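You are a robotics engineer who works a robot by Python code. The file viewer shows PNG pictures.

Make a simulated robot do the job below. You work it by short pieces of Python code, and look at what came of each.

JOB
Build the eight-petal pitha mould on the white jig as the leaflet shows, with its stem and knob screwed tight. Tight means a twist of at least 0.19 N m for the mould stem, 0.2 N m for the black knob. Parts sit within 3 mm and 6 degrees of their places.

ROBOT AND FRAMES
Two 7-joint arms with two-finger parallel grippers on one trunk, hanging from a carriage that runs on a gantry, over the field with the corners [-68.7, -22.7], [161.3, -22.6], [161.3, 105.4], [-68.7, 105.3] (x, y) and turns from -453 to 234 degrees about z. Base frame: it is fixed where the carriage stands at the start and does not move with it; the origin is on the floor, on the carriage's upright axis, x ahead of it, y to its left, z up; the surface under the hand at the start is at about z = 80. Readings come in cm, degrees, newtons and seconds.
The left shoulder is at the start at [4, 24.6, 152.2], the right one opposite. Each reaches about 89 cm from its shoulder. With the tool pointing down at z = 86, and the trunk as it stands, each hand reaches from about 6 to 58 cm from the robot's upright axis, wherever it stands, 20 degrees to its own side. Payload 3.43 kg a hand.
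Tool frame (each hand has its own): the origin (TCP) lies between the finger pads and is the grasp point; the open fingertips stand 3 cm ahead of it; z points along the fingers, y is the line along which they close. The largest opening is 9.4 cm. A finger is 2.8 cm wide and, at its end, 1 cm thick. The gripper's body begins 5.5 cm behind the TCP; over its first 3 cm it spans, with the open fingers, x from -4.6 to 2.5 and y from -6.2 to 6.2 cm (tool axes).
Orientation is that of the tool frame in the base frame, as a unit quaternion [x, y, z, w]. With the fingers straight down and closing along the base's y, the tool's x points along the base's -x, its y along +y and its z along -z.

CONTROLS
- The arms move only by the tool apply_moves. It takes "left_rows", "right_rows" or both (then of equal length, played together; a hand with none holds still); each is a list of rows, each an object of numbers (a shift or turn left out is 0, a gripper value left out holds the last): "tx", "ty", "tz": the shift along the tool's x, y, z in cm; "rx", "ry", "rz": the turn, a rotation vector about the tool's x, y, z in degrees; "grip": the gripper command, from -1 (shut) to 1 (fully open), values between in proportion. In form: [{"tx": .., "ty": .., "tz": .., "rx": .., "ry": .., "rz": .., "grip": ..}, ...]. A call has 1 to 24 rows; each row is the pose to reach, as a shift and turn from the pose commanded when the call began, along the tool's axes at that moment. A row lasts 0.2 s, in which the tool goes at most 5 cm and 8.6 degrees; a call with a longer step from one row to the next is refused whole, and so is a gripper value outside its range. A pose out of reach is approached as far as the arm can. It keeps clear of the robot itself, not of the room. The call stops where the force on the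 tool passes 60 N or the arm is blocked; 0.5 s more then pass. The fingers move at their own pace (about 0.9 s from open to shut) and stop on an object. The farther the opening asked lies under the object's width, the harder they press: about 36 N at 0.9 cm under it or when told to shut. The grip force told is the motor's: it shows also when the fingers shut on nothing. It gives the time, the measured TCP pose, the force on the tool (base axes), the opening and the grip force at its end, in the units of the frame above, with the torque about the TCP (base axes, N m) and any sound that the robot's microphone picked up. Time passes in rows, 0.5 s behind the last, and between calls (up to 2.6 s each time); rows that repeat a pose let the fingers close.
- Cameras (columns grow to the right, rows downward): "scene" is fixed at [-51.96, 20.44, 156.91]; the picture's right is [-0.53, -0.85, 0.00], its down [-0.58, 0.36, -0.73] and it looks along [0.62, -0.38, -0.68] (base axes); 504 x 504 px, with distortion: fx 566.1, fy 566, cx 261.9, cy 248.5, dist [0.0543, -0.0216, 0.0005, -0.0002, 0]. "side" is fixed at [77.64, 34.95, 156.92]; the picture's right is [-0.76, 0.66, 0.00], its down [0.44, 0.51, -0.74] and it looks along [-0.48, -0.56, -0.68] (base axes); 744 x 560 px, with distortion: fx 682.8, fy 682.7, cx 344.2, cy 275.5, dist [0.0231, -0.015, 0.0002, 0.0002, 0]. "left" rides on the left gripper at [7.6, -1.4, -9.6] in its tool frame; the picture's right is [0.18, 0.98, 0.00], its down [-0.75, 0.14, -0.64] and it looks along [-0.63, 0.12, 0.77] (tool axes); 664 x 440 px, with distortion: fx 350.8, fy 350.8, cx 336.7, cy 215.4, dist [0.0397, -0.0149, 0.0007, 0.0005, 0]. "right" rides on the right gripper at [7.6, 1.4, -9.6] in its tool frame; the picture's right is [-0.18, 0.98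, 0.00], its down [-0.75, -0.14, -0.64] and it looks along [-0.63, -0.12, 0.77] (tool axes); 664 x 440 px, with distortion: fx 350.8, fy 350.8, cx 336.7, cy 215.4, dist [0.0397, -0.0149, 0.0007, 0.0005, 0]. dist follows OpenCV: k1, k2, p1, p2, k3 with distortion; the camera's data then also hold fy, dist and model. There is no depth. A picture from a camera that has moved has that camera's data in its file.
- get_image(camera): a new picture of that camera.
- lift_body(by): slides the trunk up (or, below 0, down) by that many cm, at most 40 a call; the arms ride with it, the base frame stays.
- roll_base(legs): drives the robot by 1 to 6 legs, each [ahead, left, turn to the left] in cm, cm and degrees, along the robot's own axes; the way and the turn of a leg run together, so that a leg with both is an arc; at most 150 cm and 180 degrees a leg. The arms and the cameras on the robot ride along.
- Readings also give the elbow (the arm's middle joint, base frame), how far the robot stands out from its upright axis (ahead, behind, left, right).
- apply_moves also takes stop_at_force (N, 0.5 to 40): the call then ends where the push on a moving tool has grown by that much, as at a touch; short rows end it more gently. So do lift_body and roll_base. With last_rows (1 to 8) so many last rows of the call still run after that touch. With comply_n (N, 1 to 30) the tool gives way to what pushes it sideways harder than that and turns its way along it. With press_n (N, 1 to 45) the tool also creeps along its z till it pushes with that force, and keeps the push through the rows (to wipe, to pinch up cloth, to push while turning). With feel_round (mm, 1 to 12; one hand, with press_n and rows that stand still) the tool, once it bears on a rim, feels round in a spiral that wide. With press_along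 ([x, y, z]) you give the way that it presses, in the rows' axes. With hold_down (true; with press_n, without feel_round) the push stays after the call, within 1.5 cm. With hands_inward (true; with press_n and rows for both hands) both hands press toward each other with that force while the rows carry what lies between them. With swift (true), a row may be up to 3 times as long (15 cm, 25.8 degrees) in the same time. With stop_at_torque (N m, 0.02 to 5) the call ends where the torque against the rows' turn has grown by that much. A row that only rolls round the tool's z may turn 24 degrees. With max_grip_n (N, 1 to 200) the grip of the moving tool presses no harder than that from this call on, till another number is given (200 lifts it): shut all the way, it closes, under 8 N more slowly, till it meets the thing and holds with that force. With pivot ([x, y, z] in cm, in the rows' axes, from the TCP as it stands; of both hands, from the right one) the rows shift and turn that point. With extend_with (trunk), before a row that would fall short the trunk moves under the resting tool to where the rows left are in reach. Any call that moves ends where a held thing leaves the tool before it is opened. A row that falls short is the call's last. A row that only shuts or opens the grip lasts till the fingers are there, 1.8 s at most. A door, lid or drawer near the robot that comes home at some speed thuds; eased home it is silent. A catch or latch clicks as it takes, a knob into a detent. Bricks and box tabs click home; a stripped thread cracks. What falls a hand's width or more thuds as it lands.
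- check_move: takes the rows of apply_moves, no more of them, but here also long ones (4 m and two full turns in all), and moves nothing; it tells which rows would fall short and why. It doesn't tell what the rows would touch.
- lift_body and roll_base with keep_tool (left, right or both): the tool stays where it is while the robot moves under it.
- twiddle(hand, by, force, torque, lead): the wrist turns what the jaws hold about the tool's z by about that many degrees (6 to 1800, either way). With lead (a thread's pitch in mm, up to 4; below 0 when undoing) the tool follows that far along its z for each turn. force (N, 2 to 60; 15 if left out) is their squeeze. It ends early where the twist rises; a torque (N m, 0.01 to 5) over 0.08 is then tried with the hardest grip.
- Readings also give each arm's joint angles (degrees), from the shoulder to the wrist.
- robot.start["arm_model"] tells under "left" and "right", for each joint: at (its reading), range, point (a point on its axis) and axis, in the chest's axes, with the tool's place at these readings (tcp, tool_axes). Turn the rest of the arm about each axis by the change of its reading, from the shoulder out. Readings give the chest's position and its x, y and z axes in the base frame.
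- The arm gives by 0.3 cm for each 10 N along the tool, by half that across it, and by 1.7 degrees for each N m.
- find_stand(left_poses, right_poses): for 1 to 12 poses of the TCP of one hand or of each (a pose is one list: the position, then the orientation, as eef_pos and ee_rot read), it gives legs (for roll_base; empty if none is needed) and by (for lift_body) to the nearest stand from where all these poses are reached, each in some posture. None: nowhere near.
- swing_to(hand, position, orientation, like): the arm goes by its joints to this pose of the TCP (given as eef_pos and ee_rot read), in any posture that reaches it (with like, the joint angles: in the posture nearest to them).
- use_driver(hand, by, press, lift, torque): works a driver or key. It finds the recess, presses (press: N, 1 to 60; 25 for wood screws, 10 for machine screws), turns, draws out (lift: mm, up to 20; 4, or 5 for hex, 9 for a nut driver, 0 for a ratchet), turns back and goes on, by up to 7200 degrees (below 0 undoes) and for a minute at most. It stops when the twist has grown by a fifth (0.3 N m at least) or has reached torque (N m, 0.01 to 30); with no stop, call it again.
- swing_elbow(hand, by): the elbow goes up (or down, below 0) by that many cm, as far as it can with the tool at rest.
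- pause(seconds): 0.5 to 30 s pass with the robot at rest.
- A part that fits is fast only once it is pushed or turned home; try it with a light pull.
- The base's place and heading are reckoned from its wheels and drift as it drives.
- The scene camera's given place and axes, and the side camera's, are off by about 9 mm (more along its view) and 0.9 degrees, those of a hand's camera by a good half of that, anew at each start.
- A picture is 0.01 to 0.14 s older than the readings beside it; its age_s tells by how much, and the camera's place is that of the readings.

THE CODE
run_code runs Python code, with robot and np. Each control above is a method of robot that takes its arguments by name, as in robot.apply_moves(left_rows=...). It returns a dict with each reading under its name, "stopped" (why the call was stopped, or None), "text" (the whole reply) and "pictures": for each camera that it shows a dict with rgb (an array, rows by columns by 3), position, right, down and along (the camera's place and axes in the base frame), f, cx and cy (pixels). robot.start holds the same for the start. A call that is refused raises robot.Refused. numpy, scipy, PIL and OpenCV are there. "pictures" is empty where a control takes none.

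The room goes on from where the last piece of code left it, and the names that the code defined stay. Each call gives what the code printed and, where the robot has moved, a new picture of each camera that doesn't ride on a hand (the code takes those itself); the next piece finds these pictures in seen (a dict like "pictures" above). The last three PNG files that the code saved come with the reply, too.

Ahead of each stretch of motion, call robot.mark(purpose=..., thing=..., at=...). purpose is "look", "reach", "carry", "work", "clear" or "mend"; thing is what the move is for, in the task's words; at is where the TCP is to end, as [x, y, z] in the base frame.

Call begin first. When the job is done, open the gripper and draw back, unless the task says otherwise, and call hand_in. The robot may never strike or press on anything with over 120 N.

Request:
begin()

```text
The code runs in /workdir/runs/start0.
clock: 0.0
left_eef_pos: [45.72, -8.35, 114.25]
left_ee_rot: [0.0, 1.0, 0.0, 0.0]
left_contact_force: [-1.3, -0.2, -0.6]
left_wrist_torque: [0.01, 0.01, 0.03]
left_finger_gap: 9.39
left_gripper_force: 0.1
left_joint angles: [28.5, -12.0, -49.5, 80.5, 38.9, -112.8, 12.5]
left_elbow: [21.32, 15.18, 124.4]
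right_eef_pos: [24.5, -30.5, 102.46]
right_ee_rot: [0.001, 1.0, 0.0, 0.0]
right_contact_force: [-0.6, 0.2, 0.4]
right_wrist_torque: [-0.04, -0.01, -0.01]
right_finger_gap: 9.41
right_gripper_force: 0.1
right_joint angles: [-27.9, 11.5, -7.5, 123.7, 56.5, -97.8, -44.2]
right_elbow: [-8.64, -31.17, 121.44]
trunk travel left (down, up): [-67.5, 10.6]
robot x, y, heading: [0.11, -0.14, 0.1]
stands out: [50.3, 15.7, 31.4, 37.1]
chest position: [0.08, -0.0, 152.1]
chest axes: [[1.0, 0.0, 0.0], [0.0, 1.0, 0.0], [0.0, 0.0, 1.0]]
at 0 s; pictures: scene, side
```

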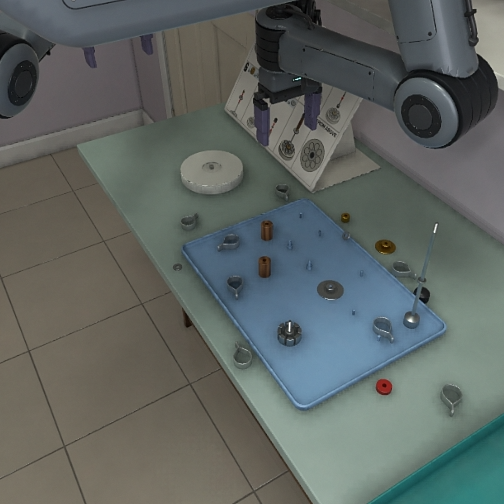

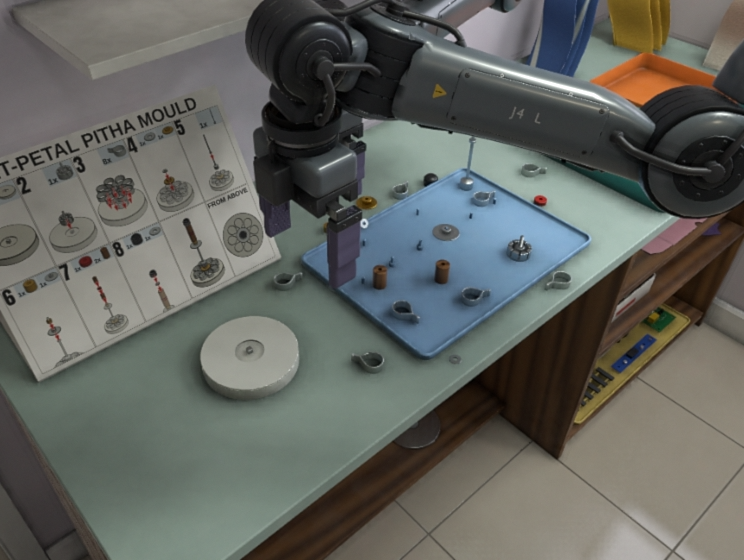

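```python
from PIL import Image
import cv2, json
print(robot.start.keys())
print(robot.start['arm_model'])
P={}
for c in ['scene','side','left','right']:
    r=robot.get_image(camera=c)
    print(r.keys() if c=='scene' else '')
    p=r['pictures'][c]; P[c]=p
    print(c,{k:v for k,v in p.items() if k!='rgb'})
def save(p,name,box=None,s=1):
    im=Image.fromarray(p['rgb'] if isinstance(p,dict) else p)
    if box: im=im.crop(box)
    if s!=1: im=im.resize((int(im.width*s),int(im.height*s)),Image.LANCZOS)
    im.save(name)
save(P['left'],'l.png',s=2);save(P['right'],'r.png',s=2);save(P['side'],'s.png',(0,80,300,390),4)
```

```text
dict_keys(['stopped', 'text', 'clock', 'left_eef_pos', 'left_ee_rot', 'left_contact_force', 'left_wrist_torque', 'left_finger_gap', 'left_gripper_force', 'left_joint angles', 'left_elbow', 'right_eef_pos', 'right_ee_rot', 'right_contact_force', 'right_wrist_torque', 'right_finger_gap', 'right_gripper_force', 'right_joint angles', 'right_elbow', 'trunk travel left (down, up)', 'robot x, y, heading', 'stands out', 'chest position', 'chest axes', 'pictures', 'arm_model'])
{'left': {'at': [28.49, -12.04, -49.48, 80.51, 38.86, -112.84, 12.49], 'range': [[-66.0, 170.0], [-23.0, 147.0], [-147.0, 147.0], [2.0, 144.0], [-84.0, 84.0], [-115.0, 115.0], [-172.0, 172.0]], 'point': [[4.0, 17.32, 0.0], [4.0, 24.62, 0.0], [8.74, 22.5, -8.73], [21.36, 15.22, -27.71], [38.54, -6.76, -22.06], [45.58, -8.32, -19.03], [45.58, -8.32, -24.53]], 'axis': [[0.0, -1.0, 0.0], [0.8789, 0.0, 0.477], [-0.4665, 0.2087, 0.8595], [-0.7328, -0.6355, -0.2434], [-0.3785, 0.0833, 0.9218], [-0.2158, -0.9764, -0.0004], [0.0004, -0.0005, 1.0]], 'slides': [False, False, False, False, False, False, False], 'tcp': [45.57, -8.31, -38.03], 'tool_axes': [[-1.0, -0.0005, 0.0004], [-0.0005, 1.0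, 0.0005], [-0.0004, 0.0005, -1.0]]}, 'right': {'at': [-27.9, 11.47, -7.49, 123.66, 56.53, -97.83, -44.23], 'range': [[-66.0, 170.0], [-23.0, 147.0], [-147.0, 147.0], [2.0, 144.0], [-84.0, 84.0], [-115.0, 115.0], [-172.0, 172.0]], 'point': [[4.0, -17.32, 0.0], [4.0, -24.62, 0.0], [-0.66, -26.64, -8.8], [-8.84, -30.96, -30.86], [19.02, -25.12, -31.84], [24.57, -30.52, -30.78], [24.56, -30.52, -36.28]], 'axis': [[0.0, -1.0, 0.0], [-0.8837, 0.0, 0.468], [-0.4586, -0.1989, -0.8661], [0.2075, -0.9717, 0.1132], [0.0972, -0.0947, -0.9907], [-0.6976, -0.7165, 0.0001], [-0.0005, 0.0004, -1.0]], 'slides': [False, False, False, False, False, False, False], 'tcp': [24.56, -30.52, -49.78], 'tool_axes': [[-1.0, 0.0, 0.0005], [0.0, 1.0, 0.0004], [-0.0005, 0.0004, -1.0]]}}
dict_keys(['stopped', 'text', 'taken', 'pictures'])
scene {'position': array([-51.96,  20.44, 156.91]), 'right': array([-0.5266, -0.8501,  0.    ]), 'down': array([-0.5817,  0.3604, -0.7292]), 'along': array([ 0.6199, -0.384 , -0.6843]), 'f': 566.1, 'cx': 261.9, 'cy': 248.5, 'fy': 566.0, 'dist': array([ 0.0543, -0.0216,  0.0005, -0.0002,  0.    ]), 'model': 'radial', 'age_s': 0.042}

side {'position': array([ 77.64,  34.95, 156.92]), 'right': array([-0.7556,  0.655 ,  0.    ]), 'down': array([ 0.4423,  0.5102, -0.7376]), 'along': array([-0.4831, -0.5574, -0.6752]), 'f': 682.8, 'cx': 344.2, 'cy': 275.5, 'fy': 682.7, 'dist': array([ 0.0231, -0.015 ,  0.0002,  0.0002,  0.    ]), 'model': 'radial', 'age_s': 0.095}

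left {'position': array([ 37.82,  -9.67, 123.84]), 'right': array([-1.838e-01,  9.830e-01,  7.000e-04]), 'down': array([0.7525, 0.1402, 0.6434]), 'along': array([ 0.6324,  0.1188, -0.7654]), 'f': 350.8, 'cx': 336.7, 'cy': 215.4, 'fy': 350.8, 'dist': array([ 0.0397, -0.0149,  0.0007,  0.0005,  0.    ]), 'model': 'radial', 'age_s': 0.035}

right {'position': array([ 16.85, -29.16, 111.92]), 'right': array([1.844e-01, 9.828e-01, 3.000e-04]), 'down': array([ 0.7545, -0.1417,  0.6408]), 'along': array([ 0.6299, -0.1179, -0.7677]), 'f': 350.8, 'cx': 336.7, 'cy': 215.4, 'fy': 350.8, 'dist': array([ 0.0397, -0.0149,  0.0007,  0.0005,  0.    ]), 'model': 'radial', 'age_s': 0.049}
at 0 s; pictures: l.png, r.png, s.png
```

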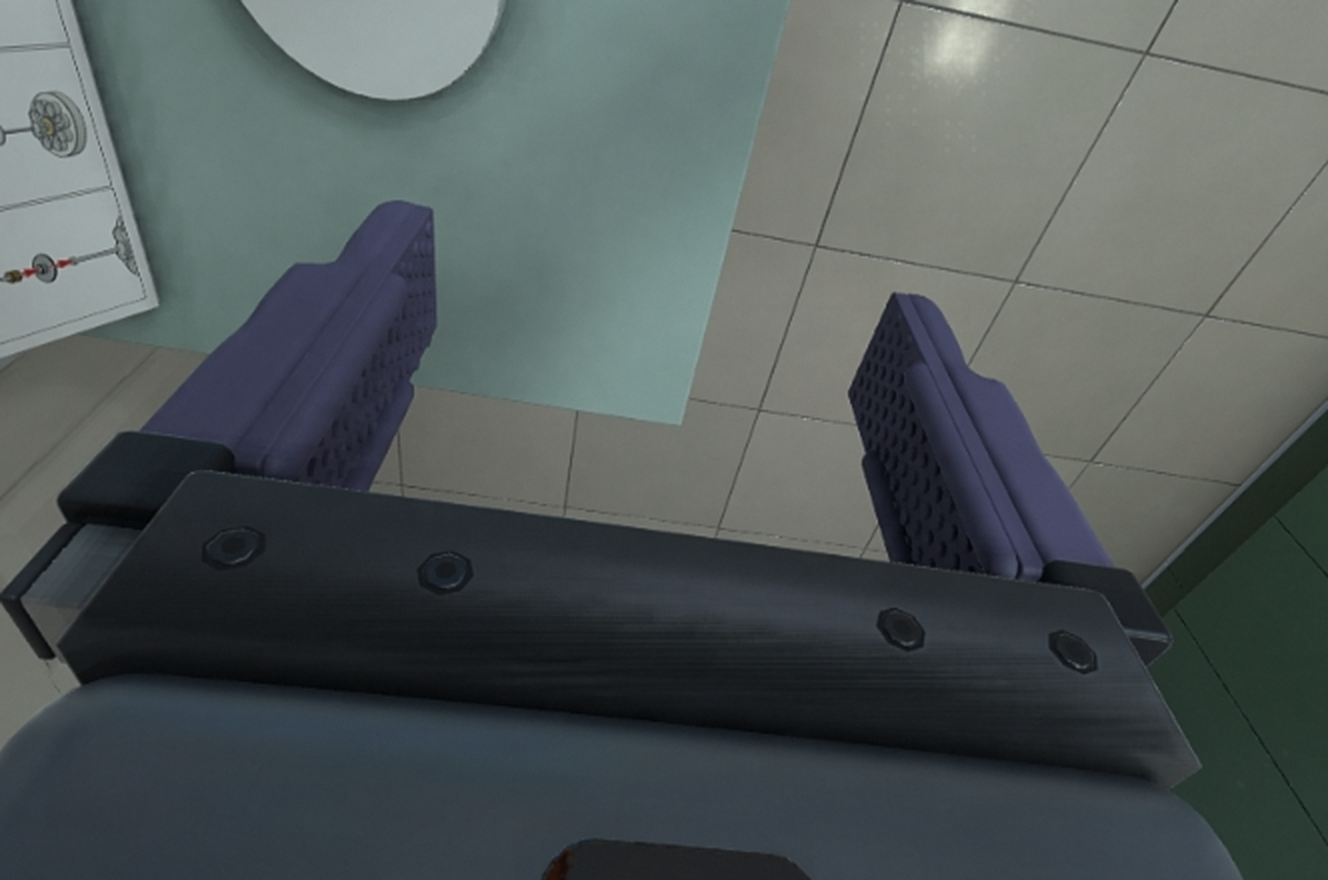

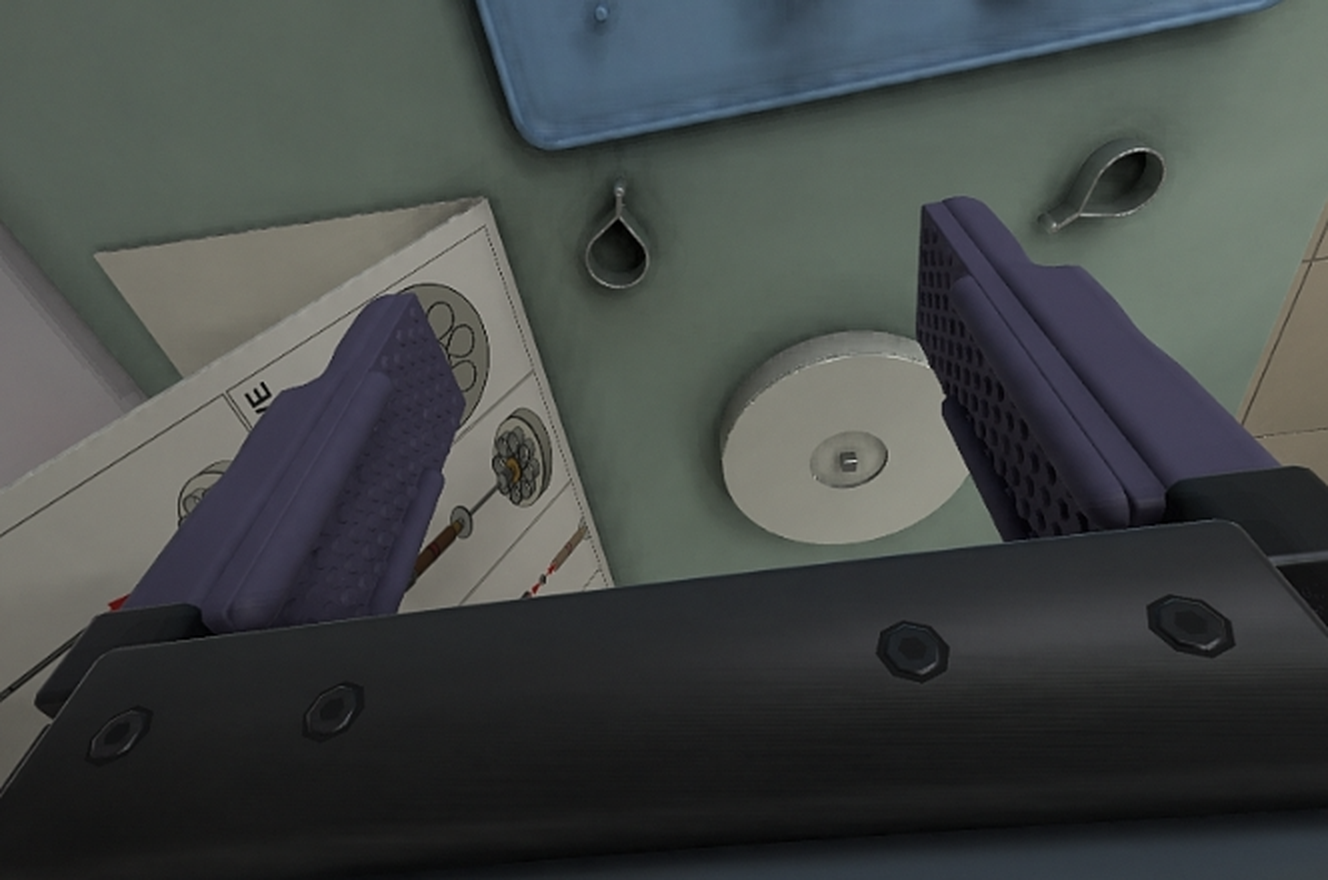

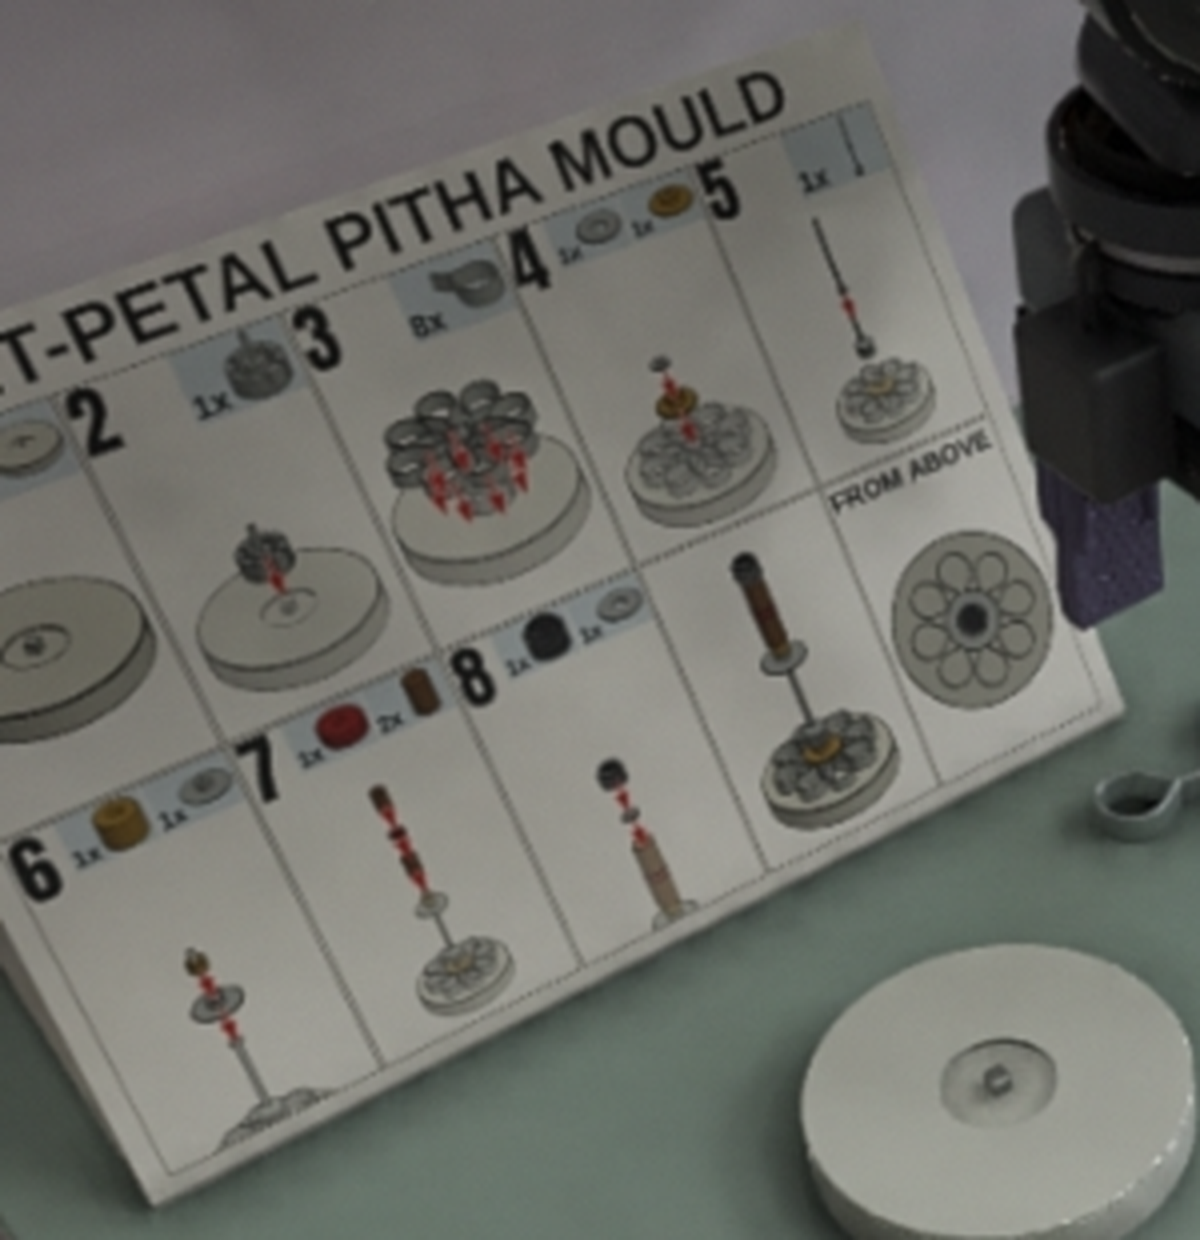

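```python
def avg(c,n=6):
    a=[];p=None
    for i in range(n):
        p=robot.get_image(camera=c)['pictures'][c]; a.append(p['rgb'].astype(float))
    q=dict(p); q['rgb']=np.clip(np.mean(a,0)+.5,0,255).astype(np.uint8); print(c,np.std(np.array(a),0).mean())
    return q
S0=avg('side');C0=avg('scene');R0=avg('right');L0=avg('left')
save(S0,'s.png',(260,130,610,390),4);save(C0,'c.png',(160,140,480,430),4);save(C0,'c2.png',(210,40,400,200),6)
```

```text
side 0.6884632086661281
scene 0.6912534321540915
right 3.6963345424802
left 2.9237491999754455
at 0 s; pictures: s.png, c.png, c2.png
```

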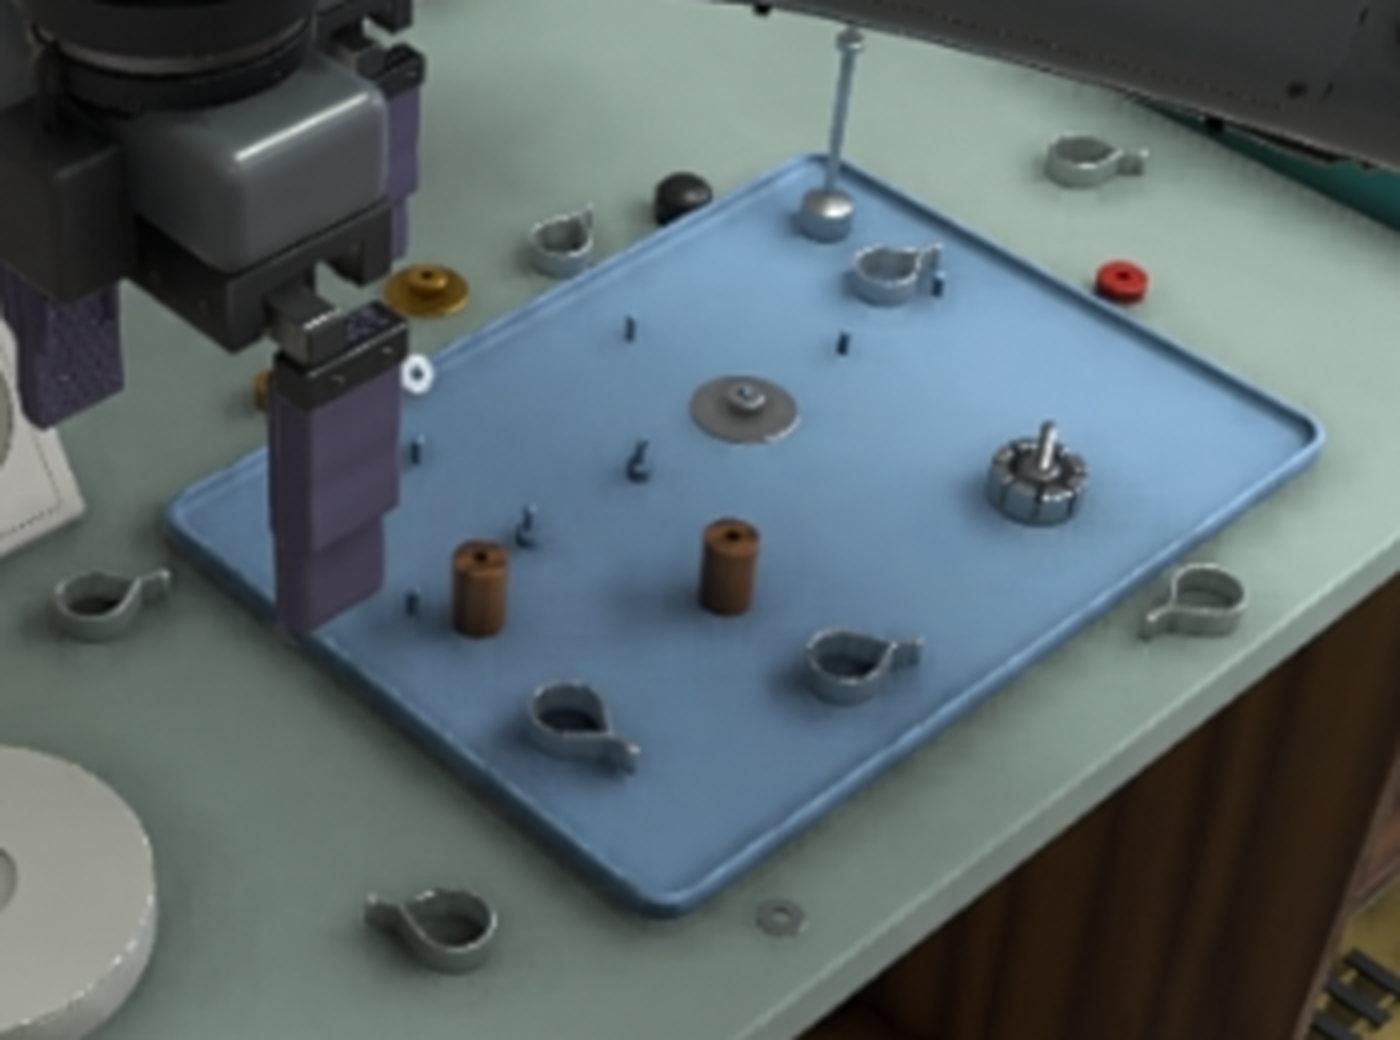

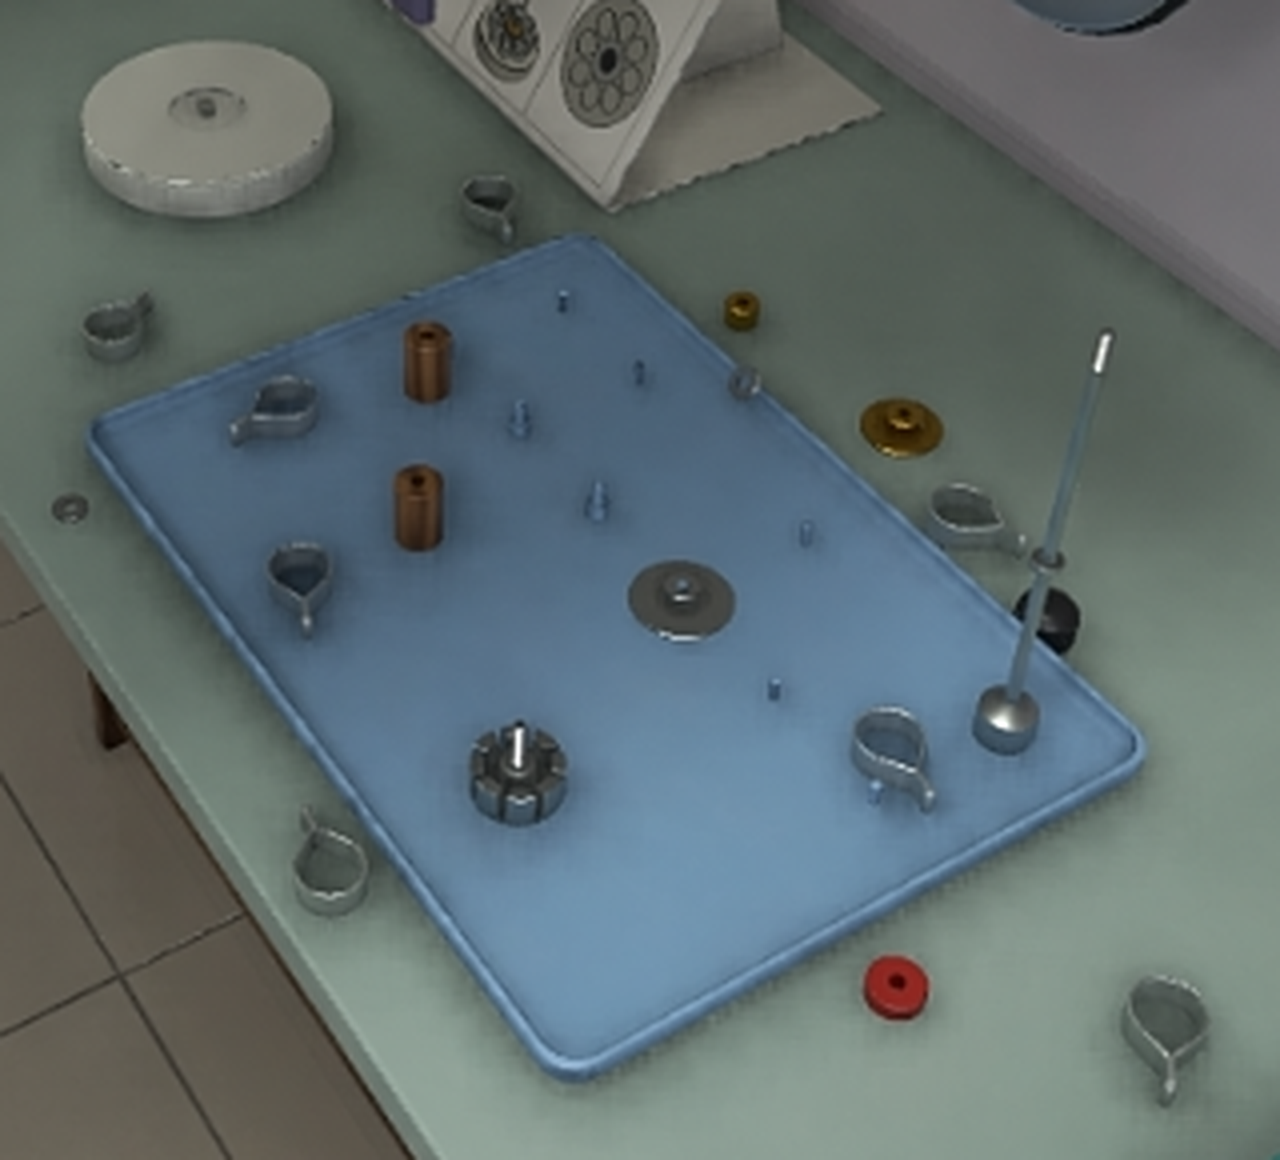

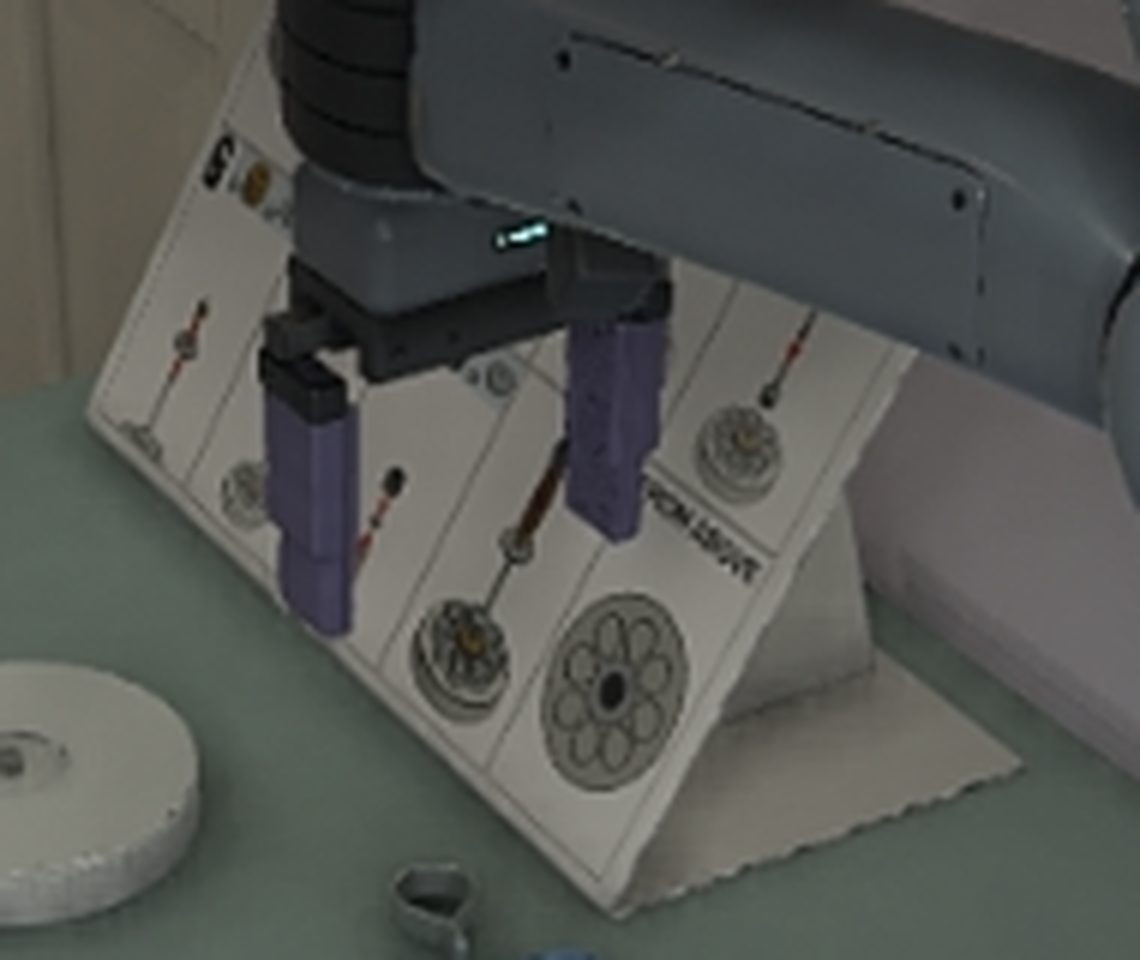

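```python
from scipy.spatial.transform import Rotation as Rot
from scipy.optimize import least_squares
np.set_printoptions(precision=3,suppress=True,linewidth=160)
def Kof(p): return np.array([[p['f'],0,p['cx']],[0,p['fy'],p['cy']],[0,0,1.]])
def Rof(p):
    M=np.array([p['right'],p['down'],p['along']]).T
    U,_,V=np.linalg.svd(M); return U@V
def ray(p,uv):
    n=cv2.undistortPoints(np.array(uv,float).reshape(-1,1,2),Kof(p),np.array(p['dist'])).reshape(-1,2)
    d=np.c_[n,np.ones(len(n))]@Rof(p).T
    d/=np.linalg.norm(d,axis=1)[:,None]
    return d[0] if np.ndim(uv)==1 else d
def proj(p,X):
    X=np.array(X,float); Y=(X.reshape(-1,3)-p['position'])@Rof(p)
    x=Y[:,0]/Y[:,2];y=Y[:,1]/Y[:,2];k1,k2,p1,p2,k3=p['dist'];r2=x*x+y*y
    f=1+k1*r2+k2*r2*r2
    xd=x*f+2*p1*x*y+p2*(r2+2*x*x);yd=y*f+p1*(r2+2*y*y)+2*p2*x*y
    o=np.c_[p['f']*xd+p['cx'],p['fy']*yd+p['cy']]
    return o[0] if X.ndim==1 else o
def onz(p,uv,z):
    d=ray(p,uv); t=(z-p['position'][2])/d[...,2]
    return p['position']+d*t[...,None]
def tri(obs):
    A=np.zeros((3,3));b=np.zeros(3)
    for p,uv in obs:
        d=ray(p,uv);M=np.eye(3)-np.outer(d,d);A+=M;b+=M@p['position']
    X=np.linalg.solve(A,b)
    return X,[np.linalg.norm(np.cross(ray(p,uv),X-p['position'])) for p,uv in obs]
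sp=lambda x,y:(260+(x+.5)/4-.5,130+(y+.5)/4-.5)
cp=lambda x,y:(160+(x+.5)/4-.5,140+(y+.5)/4-.5)
pairs={'hubtop':((1048,425),(519,724)),'woodA':((481,556),(428,334)),'woodB':((732,535),(418,480)),'guard':((746,393),(682,587)),'cap':((428,275),(903,414)),'red':((1123,276),(897,982)),
'wash1':((781,917),(70,508)),'wash2':((417,373),(745,383)),'knob':((683,197),(1049,620)),'collar':((850,40),(1047,559)),'bell':((826,212),(1007,717))}
for k,(a,b) in pairs.items():
    print(k,*tri([(S0,sp(*a)),(C0,cp(*b))]))
print('jig',tri([(S0,(249.5,350)),(C0,cp(206,107))]),tri([(S0,(249.5,350)),(R0,(424.5,230.5))]),tri([(C0,cp(206,107)),(R0,(424.5,230.5))]))
for k,a in {'p1':(490,200),'p2':(113,322),'p3':(287,397),'p4':(300,568),'p5':(331,868),'p6':(888,735),'p7':(963,505),'p8':(1165,1012),'ferr':(742,303)}.items():
    print(k,onz(C0,cp(*a),81.3))
print('stemtop',ray(C0,cp(1106,333)))
for z in (98,99,100,101,102): print(onz(C0,cp(1106,333),z))
for n,uv in {'leafBR':(281,258),'leafBL':(39,381)}.items(): print(n,onz(S0,uv,80))
for uv in [(77,147),(318,503)]: print('edge',onz(C0,uv,80))
# rectify leaflet
src=np.float32([[-55,150],[216,87],[281,258],[39,381]])
H=cv2.getPerspectiveTransform(src,np.float32([[0,0],[1500,0],[1500,1000],[0,1000]]))
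im=cv2.warpPerspective(S0['rgb'],H,(1500,1000),flags=cv2.INTER_LANCZOS4)
im=np.clip(im.astype(float)*1.7,0,255).astype(np.uint8)
save(im,'leaf.png')
```

```text
hubtop [ -3.702 -14.012  84.289] [np.float64(0.9007931062391323), np.float64(0.9007931062391465)]
woodA [ 19.492 -24.184  83.71 ] [np.float64(0.9588169184884027), np.float64(0.9588169184883728)]
woodB [ 11.016 -18.319  83.783] [np.float64(0.9210036622986789), np.float64(0.9210036622986724)]
guard [  1.105 -26.299  81.167] [np.float64(0.8714710322250648), np.float64(0.8714710322250656)]
cap [  5.124 -42.927  80.524] [np.float64(0.904871141950671), np.float64(0.9048711419506419)]
red [-19.552 -21.211  80.498] [np.float64(0.8800352815916834), np.float64(0.8800352815917105)]
wash1 [21.8   -5.351 79.704] [np.float64(0.931391049361119), np.float64(0.9313910493611179)]
wash2 [ 10.809 -37.487  80.782] [np.float64(0.9468631829717798), np.float64(0.9468631829717935)]
knob [ -8.721 -39.468  80.514] [np.float64(0.8840352739032337), np.float64(0.8840352739032488)]
collar [-12.177 -33.401  90.829] [np.float64(0.9232529526406928), np.float64(0.9232529526407001)]
bell [-12.286 -33.462  81.167] [np.float64(0.9284331083037769), np.float64(0.9284331083037807)]
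jig (array([ 44.667, -25.129,  81.864]), [np.float64(0.9673715538164191), np.float64(0.9673715538164293)]) (array([ 45.076, -24.047,  82.123]), [np.float64(0.32642484802759475), np.float64(0.3264248480276002)]) (array([ 42.809, -24.774,  84.329]), [np.float64(0.3350467926834762), np.float64(0.3350467926834867)])
p1 [ 30.247 -35.704  81.3  ]
p2 [ 31.827 -13.528  81.3  ]
p3 [ 22.106 -18.305  81.3  ]
p4 [ 11.614 -13.049  81.3  ]
p5 [-3.547 -5.832 81.3  ]
p6 [-10.087 -29.523  81.3  ]
p7 [ -1.272 -41.654  81.3  ]
p8 [-25.936 -29.577  81.3  ]
ferr [ 15.981 -42.     81.3  ]
stemtop [ 0.463 -0.631 -0.622]
[ -8.115 -39.304  98.   ]
[ -8.859 -38.29   99.   ]
[ -9.603 -37.276 100.   ]
[-10.347 -36.262 101.   ]
[-11.092 -35.248 102.   ]
leafBR [ 27.885 -39.012  80.   ]
leafBL [ 69.961 -40.192  80.   ]
edge [72.111 -3.49  80.   ]
edge [-28.359  -2.977  80.   ]
at 0 s; pictures: leaf.png
```

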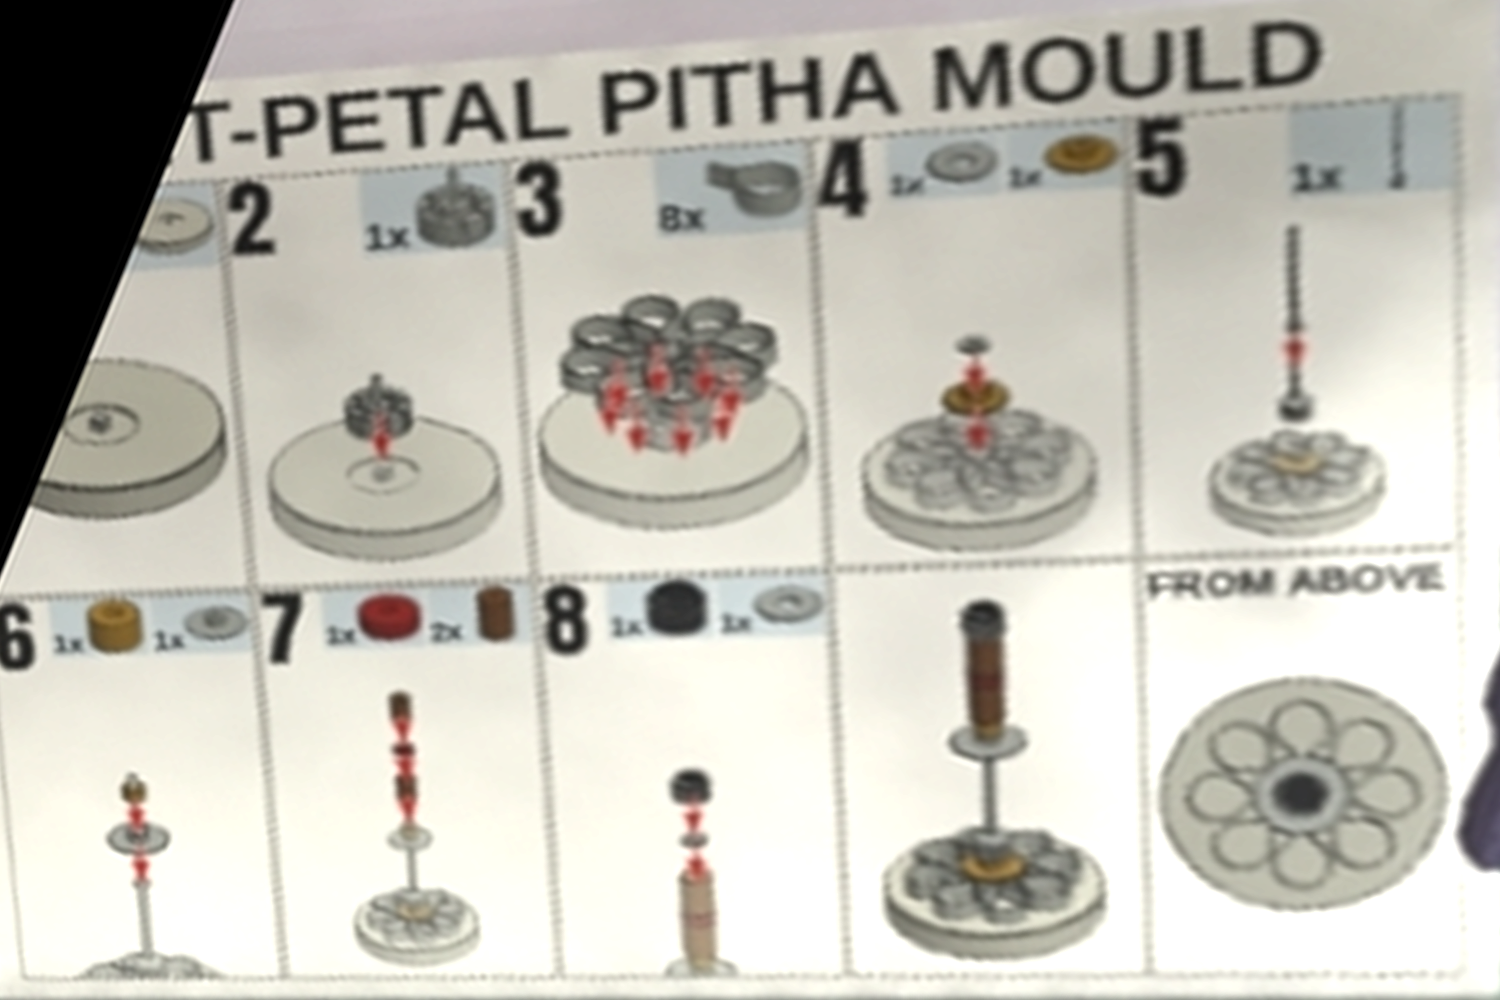

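```python
AM=robot.start['arm_model']
def fk(hand,q,full=False):
    m=AM[hand]; T=np.eye(4); pts=[];axs=[]
    for i in range(7):
        a=np.array(m['axis'][i]);a=a/np.linalg.norm(a);p=np.array(m['point'][i])
        pts.append(T[:3,:3]@p+T[:3,3]);axs.append(T[:3,:3]@a)
        R=Rot.from_rotvec(a*np.radians(q[i]-m['at'][i])).as_matrix()
        A=np.eye(4);A[:3,:3]=R;A[:3,3]=p-R@p;T=T@A
    p=T[:3,:3]@np.array(m['tcp'])+T[:3,3];R=T[:3,:3]@np.array(m['tool_axes']).T
    return (p,R,np.array(pts),np.array(axs)) if full else (p,R)
def Rdown(yaw): return (Rot.from_euler('z',yaw,degrees=True)*Rot.from_quat([0,1,0,0])).as_matrix()
def ik(hand,p,R,q0,n=80):
    q=np.array(q0,float);rg=np.array(AM[hand]['range']);mid=rg.mean(1);half=(rg[:,1]-rg[:,0])/2
    for it in range(n):
        pp,RR,pts,axs=fk(hand,q,True)
        e=np.r_[p-pp,20*Rot.from_matrix(R@RR.T).as_rotvec()]
        J=np.r_[np.cross(axs,pp-pts).T,20*axs.T]
        Jp=J.T@np.linalg.inv(J@J.T+1.0*np.eye(6))
        g=-((q-mid)/half)**5*0.3
        dq=Jp@e+(np.eye(7)-np.linalg.pinv(J)@J)@g
        dq=dq*min(1,0.25/np.abs(dq).max())
        q=np.clip(q+np.degrees(dq),rg[:,0],rg[:,1])
    return q,np.linalg.norm(e),(half-np.abs(q-mid)).min()
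tg={'jig':(44.7,-25,85),'jigtop':(44.7,-25,112),'p8':(-26,-29.5,83),'cap':(5,-43,83),'w1':(22,-5.3,83),'p5':(-3.5,-5.8,83),'knob':(-8.7,-39.5,83),'stem':(-12,-33,108),'p1':(30,-35.7,83),'p2':(32,-13.5,83)}
for bx,by,hd,dz in [(36,12,-90,-10),(36,12,-90,-18),(30,12,-90,-12),(30,16,-90,-15),(25,18,-70,-15)]:
    print(bx,by,hd,dz)
    Rb=Rot.from_euler('z',hd,degrees=True).as_matrix();c=np.array([bx,by,152.2+dz])
    for k,t in tg.items():
        q,e,m=ik('right',Rb.T@(np.array(t)-c),Rb.T@Rdown(-90),[20,20,0,90,0,-100,0],50)
        print('  ',k,q.round(0),round(e,2),round(m))
print(robot.get_image(camera='right')['text'])
print(robot.start['text'])
for z in (115,125,135): print([onz(S0,uv,z) for uv in [(90,65),(250,17),(10,0)]])
print(onz(C0,(400,178),80),onz(C0,(503,235),80))
```

```text
36 12 -90 -10
   jig [ 10.  -9. -44.  71.  -5. -85.  50.] 0.0 14
   jigtop [  22.  -11.  -50.  104.   16. -115.   37.] 6.02 0
   p8 [ 19.  23.  39.  46. -19. -75. -25.] 0.0 40
   cap [ 24.   6.   5.  53. -16. -77.   8.] 0.0 29
   w1 [-30.  21. -33. 113.   1. -77.  38.] 0.0 31
   p5 [-27.  -9.  43. 107. -56. -76.  13.] 0.0 14
   knob [ 22.  12.  19.  52. -16. -77.  -7.] 0.0 35
   stem [  17.   11.   26.  101.    4. -115.  -32.] 2.68 0
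   p1 [ 16.  -4. -22.  65. -13. -81.  36.] 0.0 19
   p2 [-11.  10. -44.  99.   6. -84.  39.] 0.0 31
36 12 -90 -18
   jig [ 10.  -9. -48.  85.  12. -98.  36.] 0.0 14
   jigtop [  31.  -16.  -48.  107.   17. -115.   38.] 12.31 0
   p8 [ 18.  18.  45.  66. -16. -91. -31.] 0.0 24
   cap [ 21.   3.   7.  71.  -3. -92.  -4.] 0.0 23
   w1 [-29.  27. -39. 128.  18. -89.  28.] 0.0 16
   p5 [-29.  -9.  22. 123.  53. -94. -77.] 0.0 14
   knob [ 20.   9.  23.  70.  -8. -92. -16.] 0.0 23
   stem [  24.   14.   26.  105.    2. -115.  -31.] 8.62 0
   p1 [ 13.  -5. -24.  81.   9. -95.  16.] 0.0 18
   p2 [-10.  13. -47. 113.  10. -97.  38.] 0.0 18
30 12 -90 -12
   jig [ 16. -16. -47.  63. -10. -85.  59.] 0.0 7
   jigtop [  27.  -19.  -53.   94.   19. -115.   40.] 5.57 0
   p8 [ 13.  14.  39.  65. -19. -83. -22.] 0.0 32
   cap [ 23.   2.   0.  59. -14. -82.  13.] 0.0 25
   w1 [-20.  23. -49. 113.   7. -83.  46.] 0.0 31
   p5 [-34. -11.  32. 116. -46. -78.  13.] 0.0 12
   knob [ 18.   7.  16.  64. -13. -83.  -4.] 0.0 30
   stem [  15.    9.   19.  108.    6. -115.  -26.] 5.09 0
   p1 [ 19.  -8. -28.  62. -14. -83.  43.] 0.0 15
   p2 [ -5.   6. -52.  96.   7. -88.  46.] 0.0 27
30 16 -90 -15
   jig [ 20. -19. -42.  61. -10. -88.  56.] 0.0 4
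   jigtop [  34.  -22.  -49.   89.   20. -115.   35.] 6.2 0
   p8 [ 18.  15.  36.  63. -17. -86. -22.] 0.0 29
   cap [ 30.   2.   0.  53. -13. -83.  12.] 0.0 25
   w1 [-18.  19. -44. 116.   9. -90.  37.] 0.0 25
   p5 [-30. -10.  14. 119.  32. -87. -49.] 0.0 13
   knob [ 25.   8.  14.  59. -12. -85.  -4.] 0.0 30
   stem [  24.   11.   17.  101.    4. -115.  -23.] 5.92 0
   p1 [ 25. -10. -24.  57. -16. -84.  42.] 0.0 13
   p2 [ -2.   3. -48.  97.   9. -93.  40.] 0.0 22
25 18 -70 -15
   jig [ 18. -12. -32.  68.   3. -90.  51.] 0.0 11
   jigtop [  34.  -13.  -37.   95.   17. -115.   44.] 7.37 0
   p8 [  6.  10.  60.  80.  -7. -91. -34.] 0.0 24
   cap [ 16.   5.  17.  72.   2. -89.   0.] 0.0 26
   w1 [-22.  20. -41. 118.  19. -88.  46.] 0.0 26
   p5 [-30. -23.  31. 125.  44. -81. -66.] 6.0 0
   knob [ 11.   7.  34.  77.  -1. -90. -14.] 0.0 25
   stem [  12.   13.   39.  116.    3. -115.  -23.] 8.5 0
   p1 [ 17.  -4. -13.  71.   5. -89.  29.] 0.0 19
   p2 [ -5.   6. -40. 101.  16. -93.  44.] 0.0 22
taken
clock: 0.0
left_eef_pos: [45.72, -8.35, 114.25]
left_ee_rot: [0.0, 1.0, 0.0, 0.0]
left_contact_force: [-1.3, -0.2, -0.6]
left_wrist_torque: [0.01, 0.01, 0.03]
left_finger_gap: 9.39
left_gripper_force: 0.1
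left_joint angles: [28.5, -12.0, -49.5, 80.5, 38.9, -112.8, 12.5]
left_elbow: [21.32, 15.18, 124.4]
right_eef_pos: [24.5, -30.5, 102.46]
right_ee_rot: [0.001, 1.0, 0.0, 0.0]
right_contact_force: [-0.6, 0.2, 0.4]
right_wrist_torque: [-0.04, -0.01, -0.01]
right_finger_gap: 9.41
right_gripper_force: 0.1
right_joint angles: [-27.9, 11.5, -7.5, 123.7, 56.5, -97.8, -44.2]
right_elbow: [-8.64, -31.17, 121.44]
trunk travel left (down, up): [-67.5, 10.6]
robot x, y, heading: [0.11, -0.14, 0.1]
stands out: [50.3, 15.7, 31.4, 37.1]
chest position: [0.08, -0.0, 152.1]
chest axes: [[1.0, 0.0, 0.0], [0.0, 1.0, 0.0], [0.0, 0.0, 1.0]]
[array([ 45.99 , -54.445, 115.   ]), array([ 19.939, -53.807, 115.   ]), array([ 45.27 , -84.444, 115.   ])]
[array([ 53.54, -33.12, 125.  ]), array([ 33.704, -32.634, 125.   ]), array([ 52.992, -55.963, 125.   ])]
[array([ 61.09 , -11.795, 135.   ]), array([ 47.468, -11.461, 135.   ]), array([ 60.714, -27.481, 135.   ])]
[ 21.106 -61.856  80.   ] [ -4.527 -66.21   80.   ]
at 0 s; pictures: none, as the robot has not moved
```

```python
save(S0,'s.png',(0,0,744,260),2);save(C0,'c.png',(200,0,504,260),4)
for z in (118,120,122,124): print(z,[onz(S0,uv,z) for uv in [(90,65),(250,17),(14,1)]])
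print(onz(S0,(370,125),80),onz(S0,(530,68),80))
```

```text
118 [array([ 48.255, -48.048, 118.   ]), array([ 24.068, -47.455, 118.   ]), array([ 47.287, -75.131, 118.   ])]
120 [array([ 49.765, -43.783, 120.   ]), array([ 26.821, -43.22 , 120.   ]), array([ 48.847, -69.474, 120.   ])]
122 [array([ 51.275, -39.518, 122.   ]), array([ 29.574, -38.986, 122.   ]), array([ 50.407, -63.817, 122.   ])]
124 [array([ 52.785, -35.253, 124.   ]), array([ 32.327, -34.751, 124.   ]), array([ 51.966, -58.16 , 124.   ])]
[-13.72  -61.807  80.   ] [-62.318 -56.026  80.   ]
at 0 s; pictures: s.png, c.png
```

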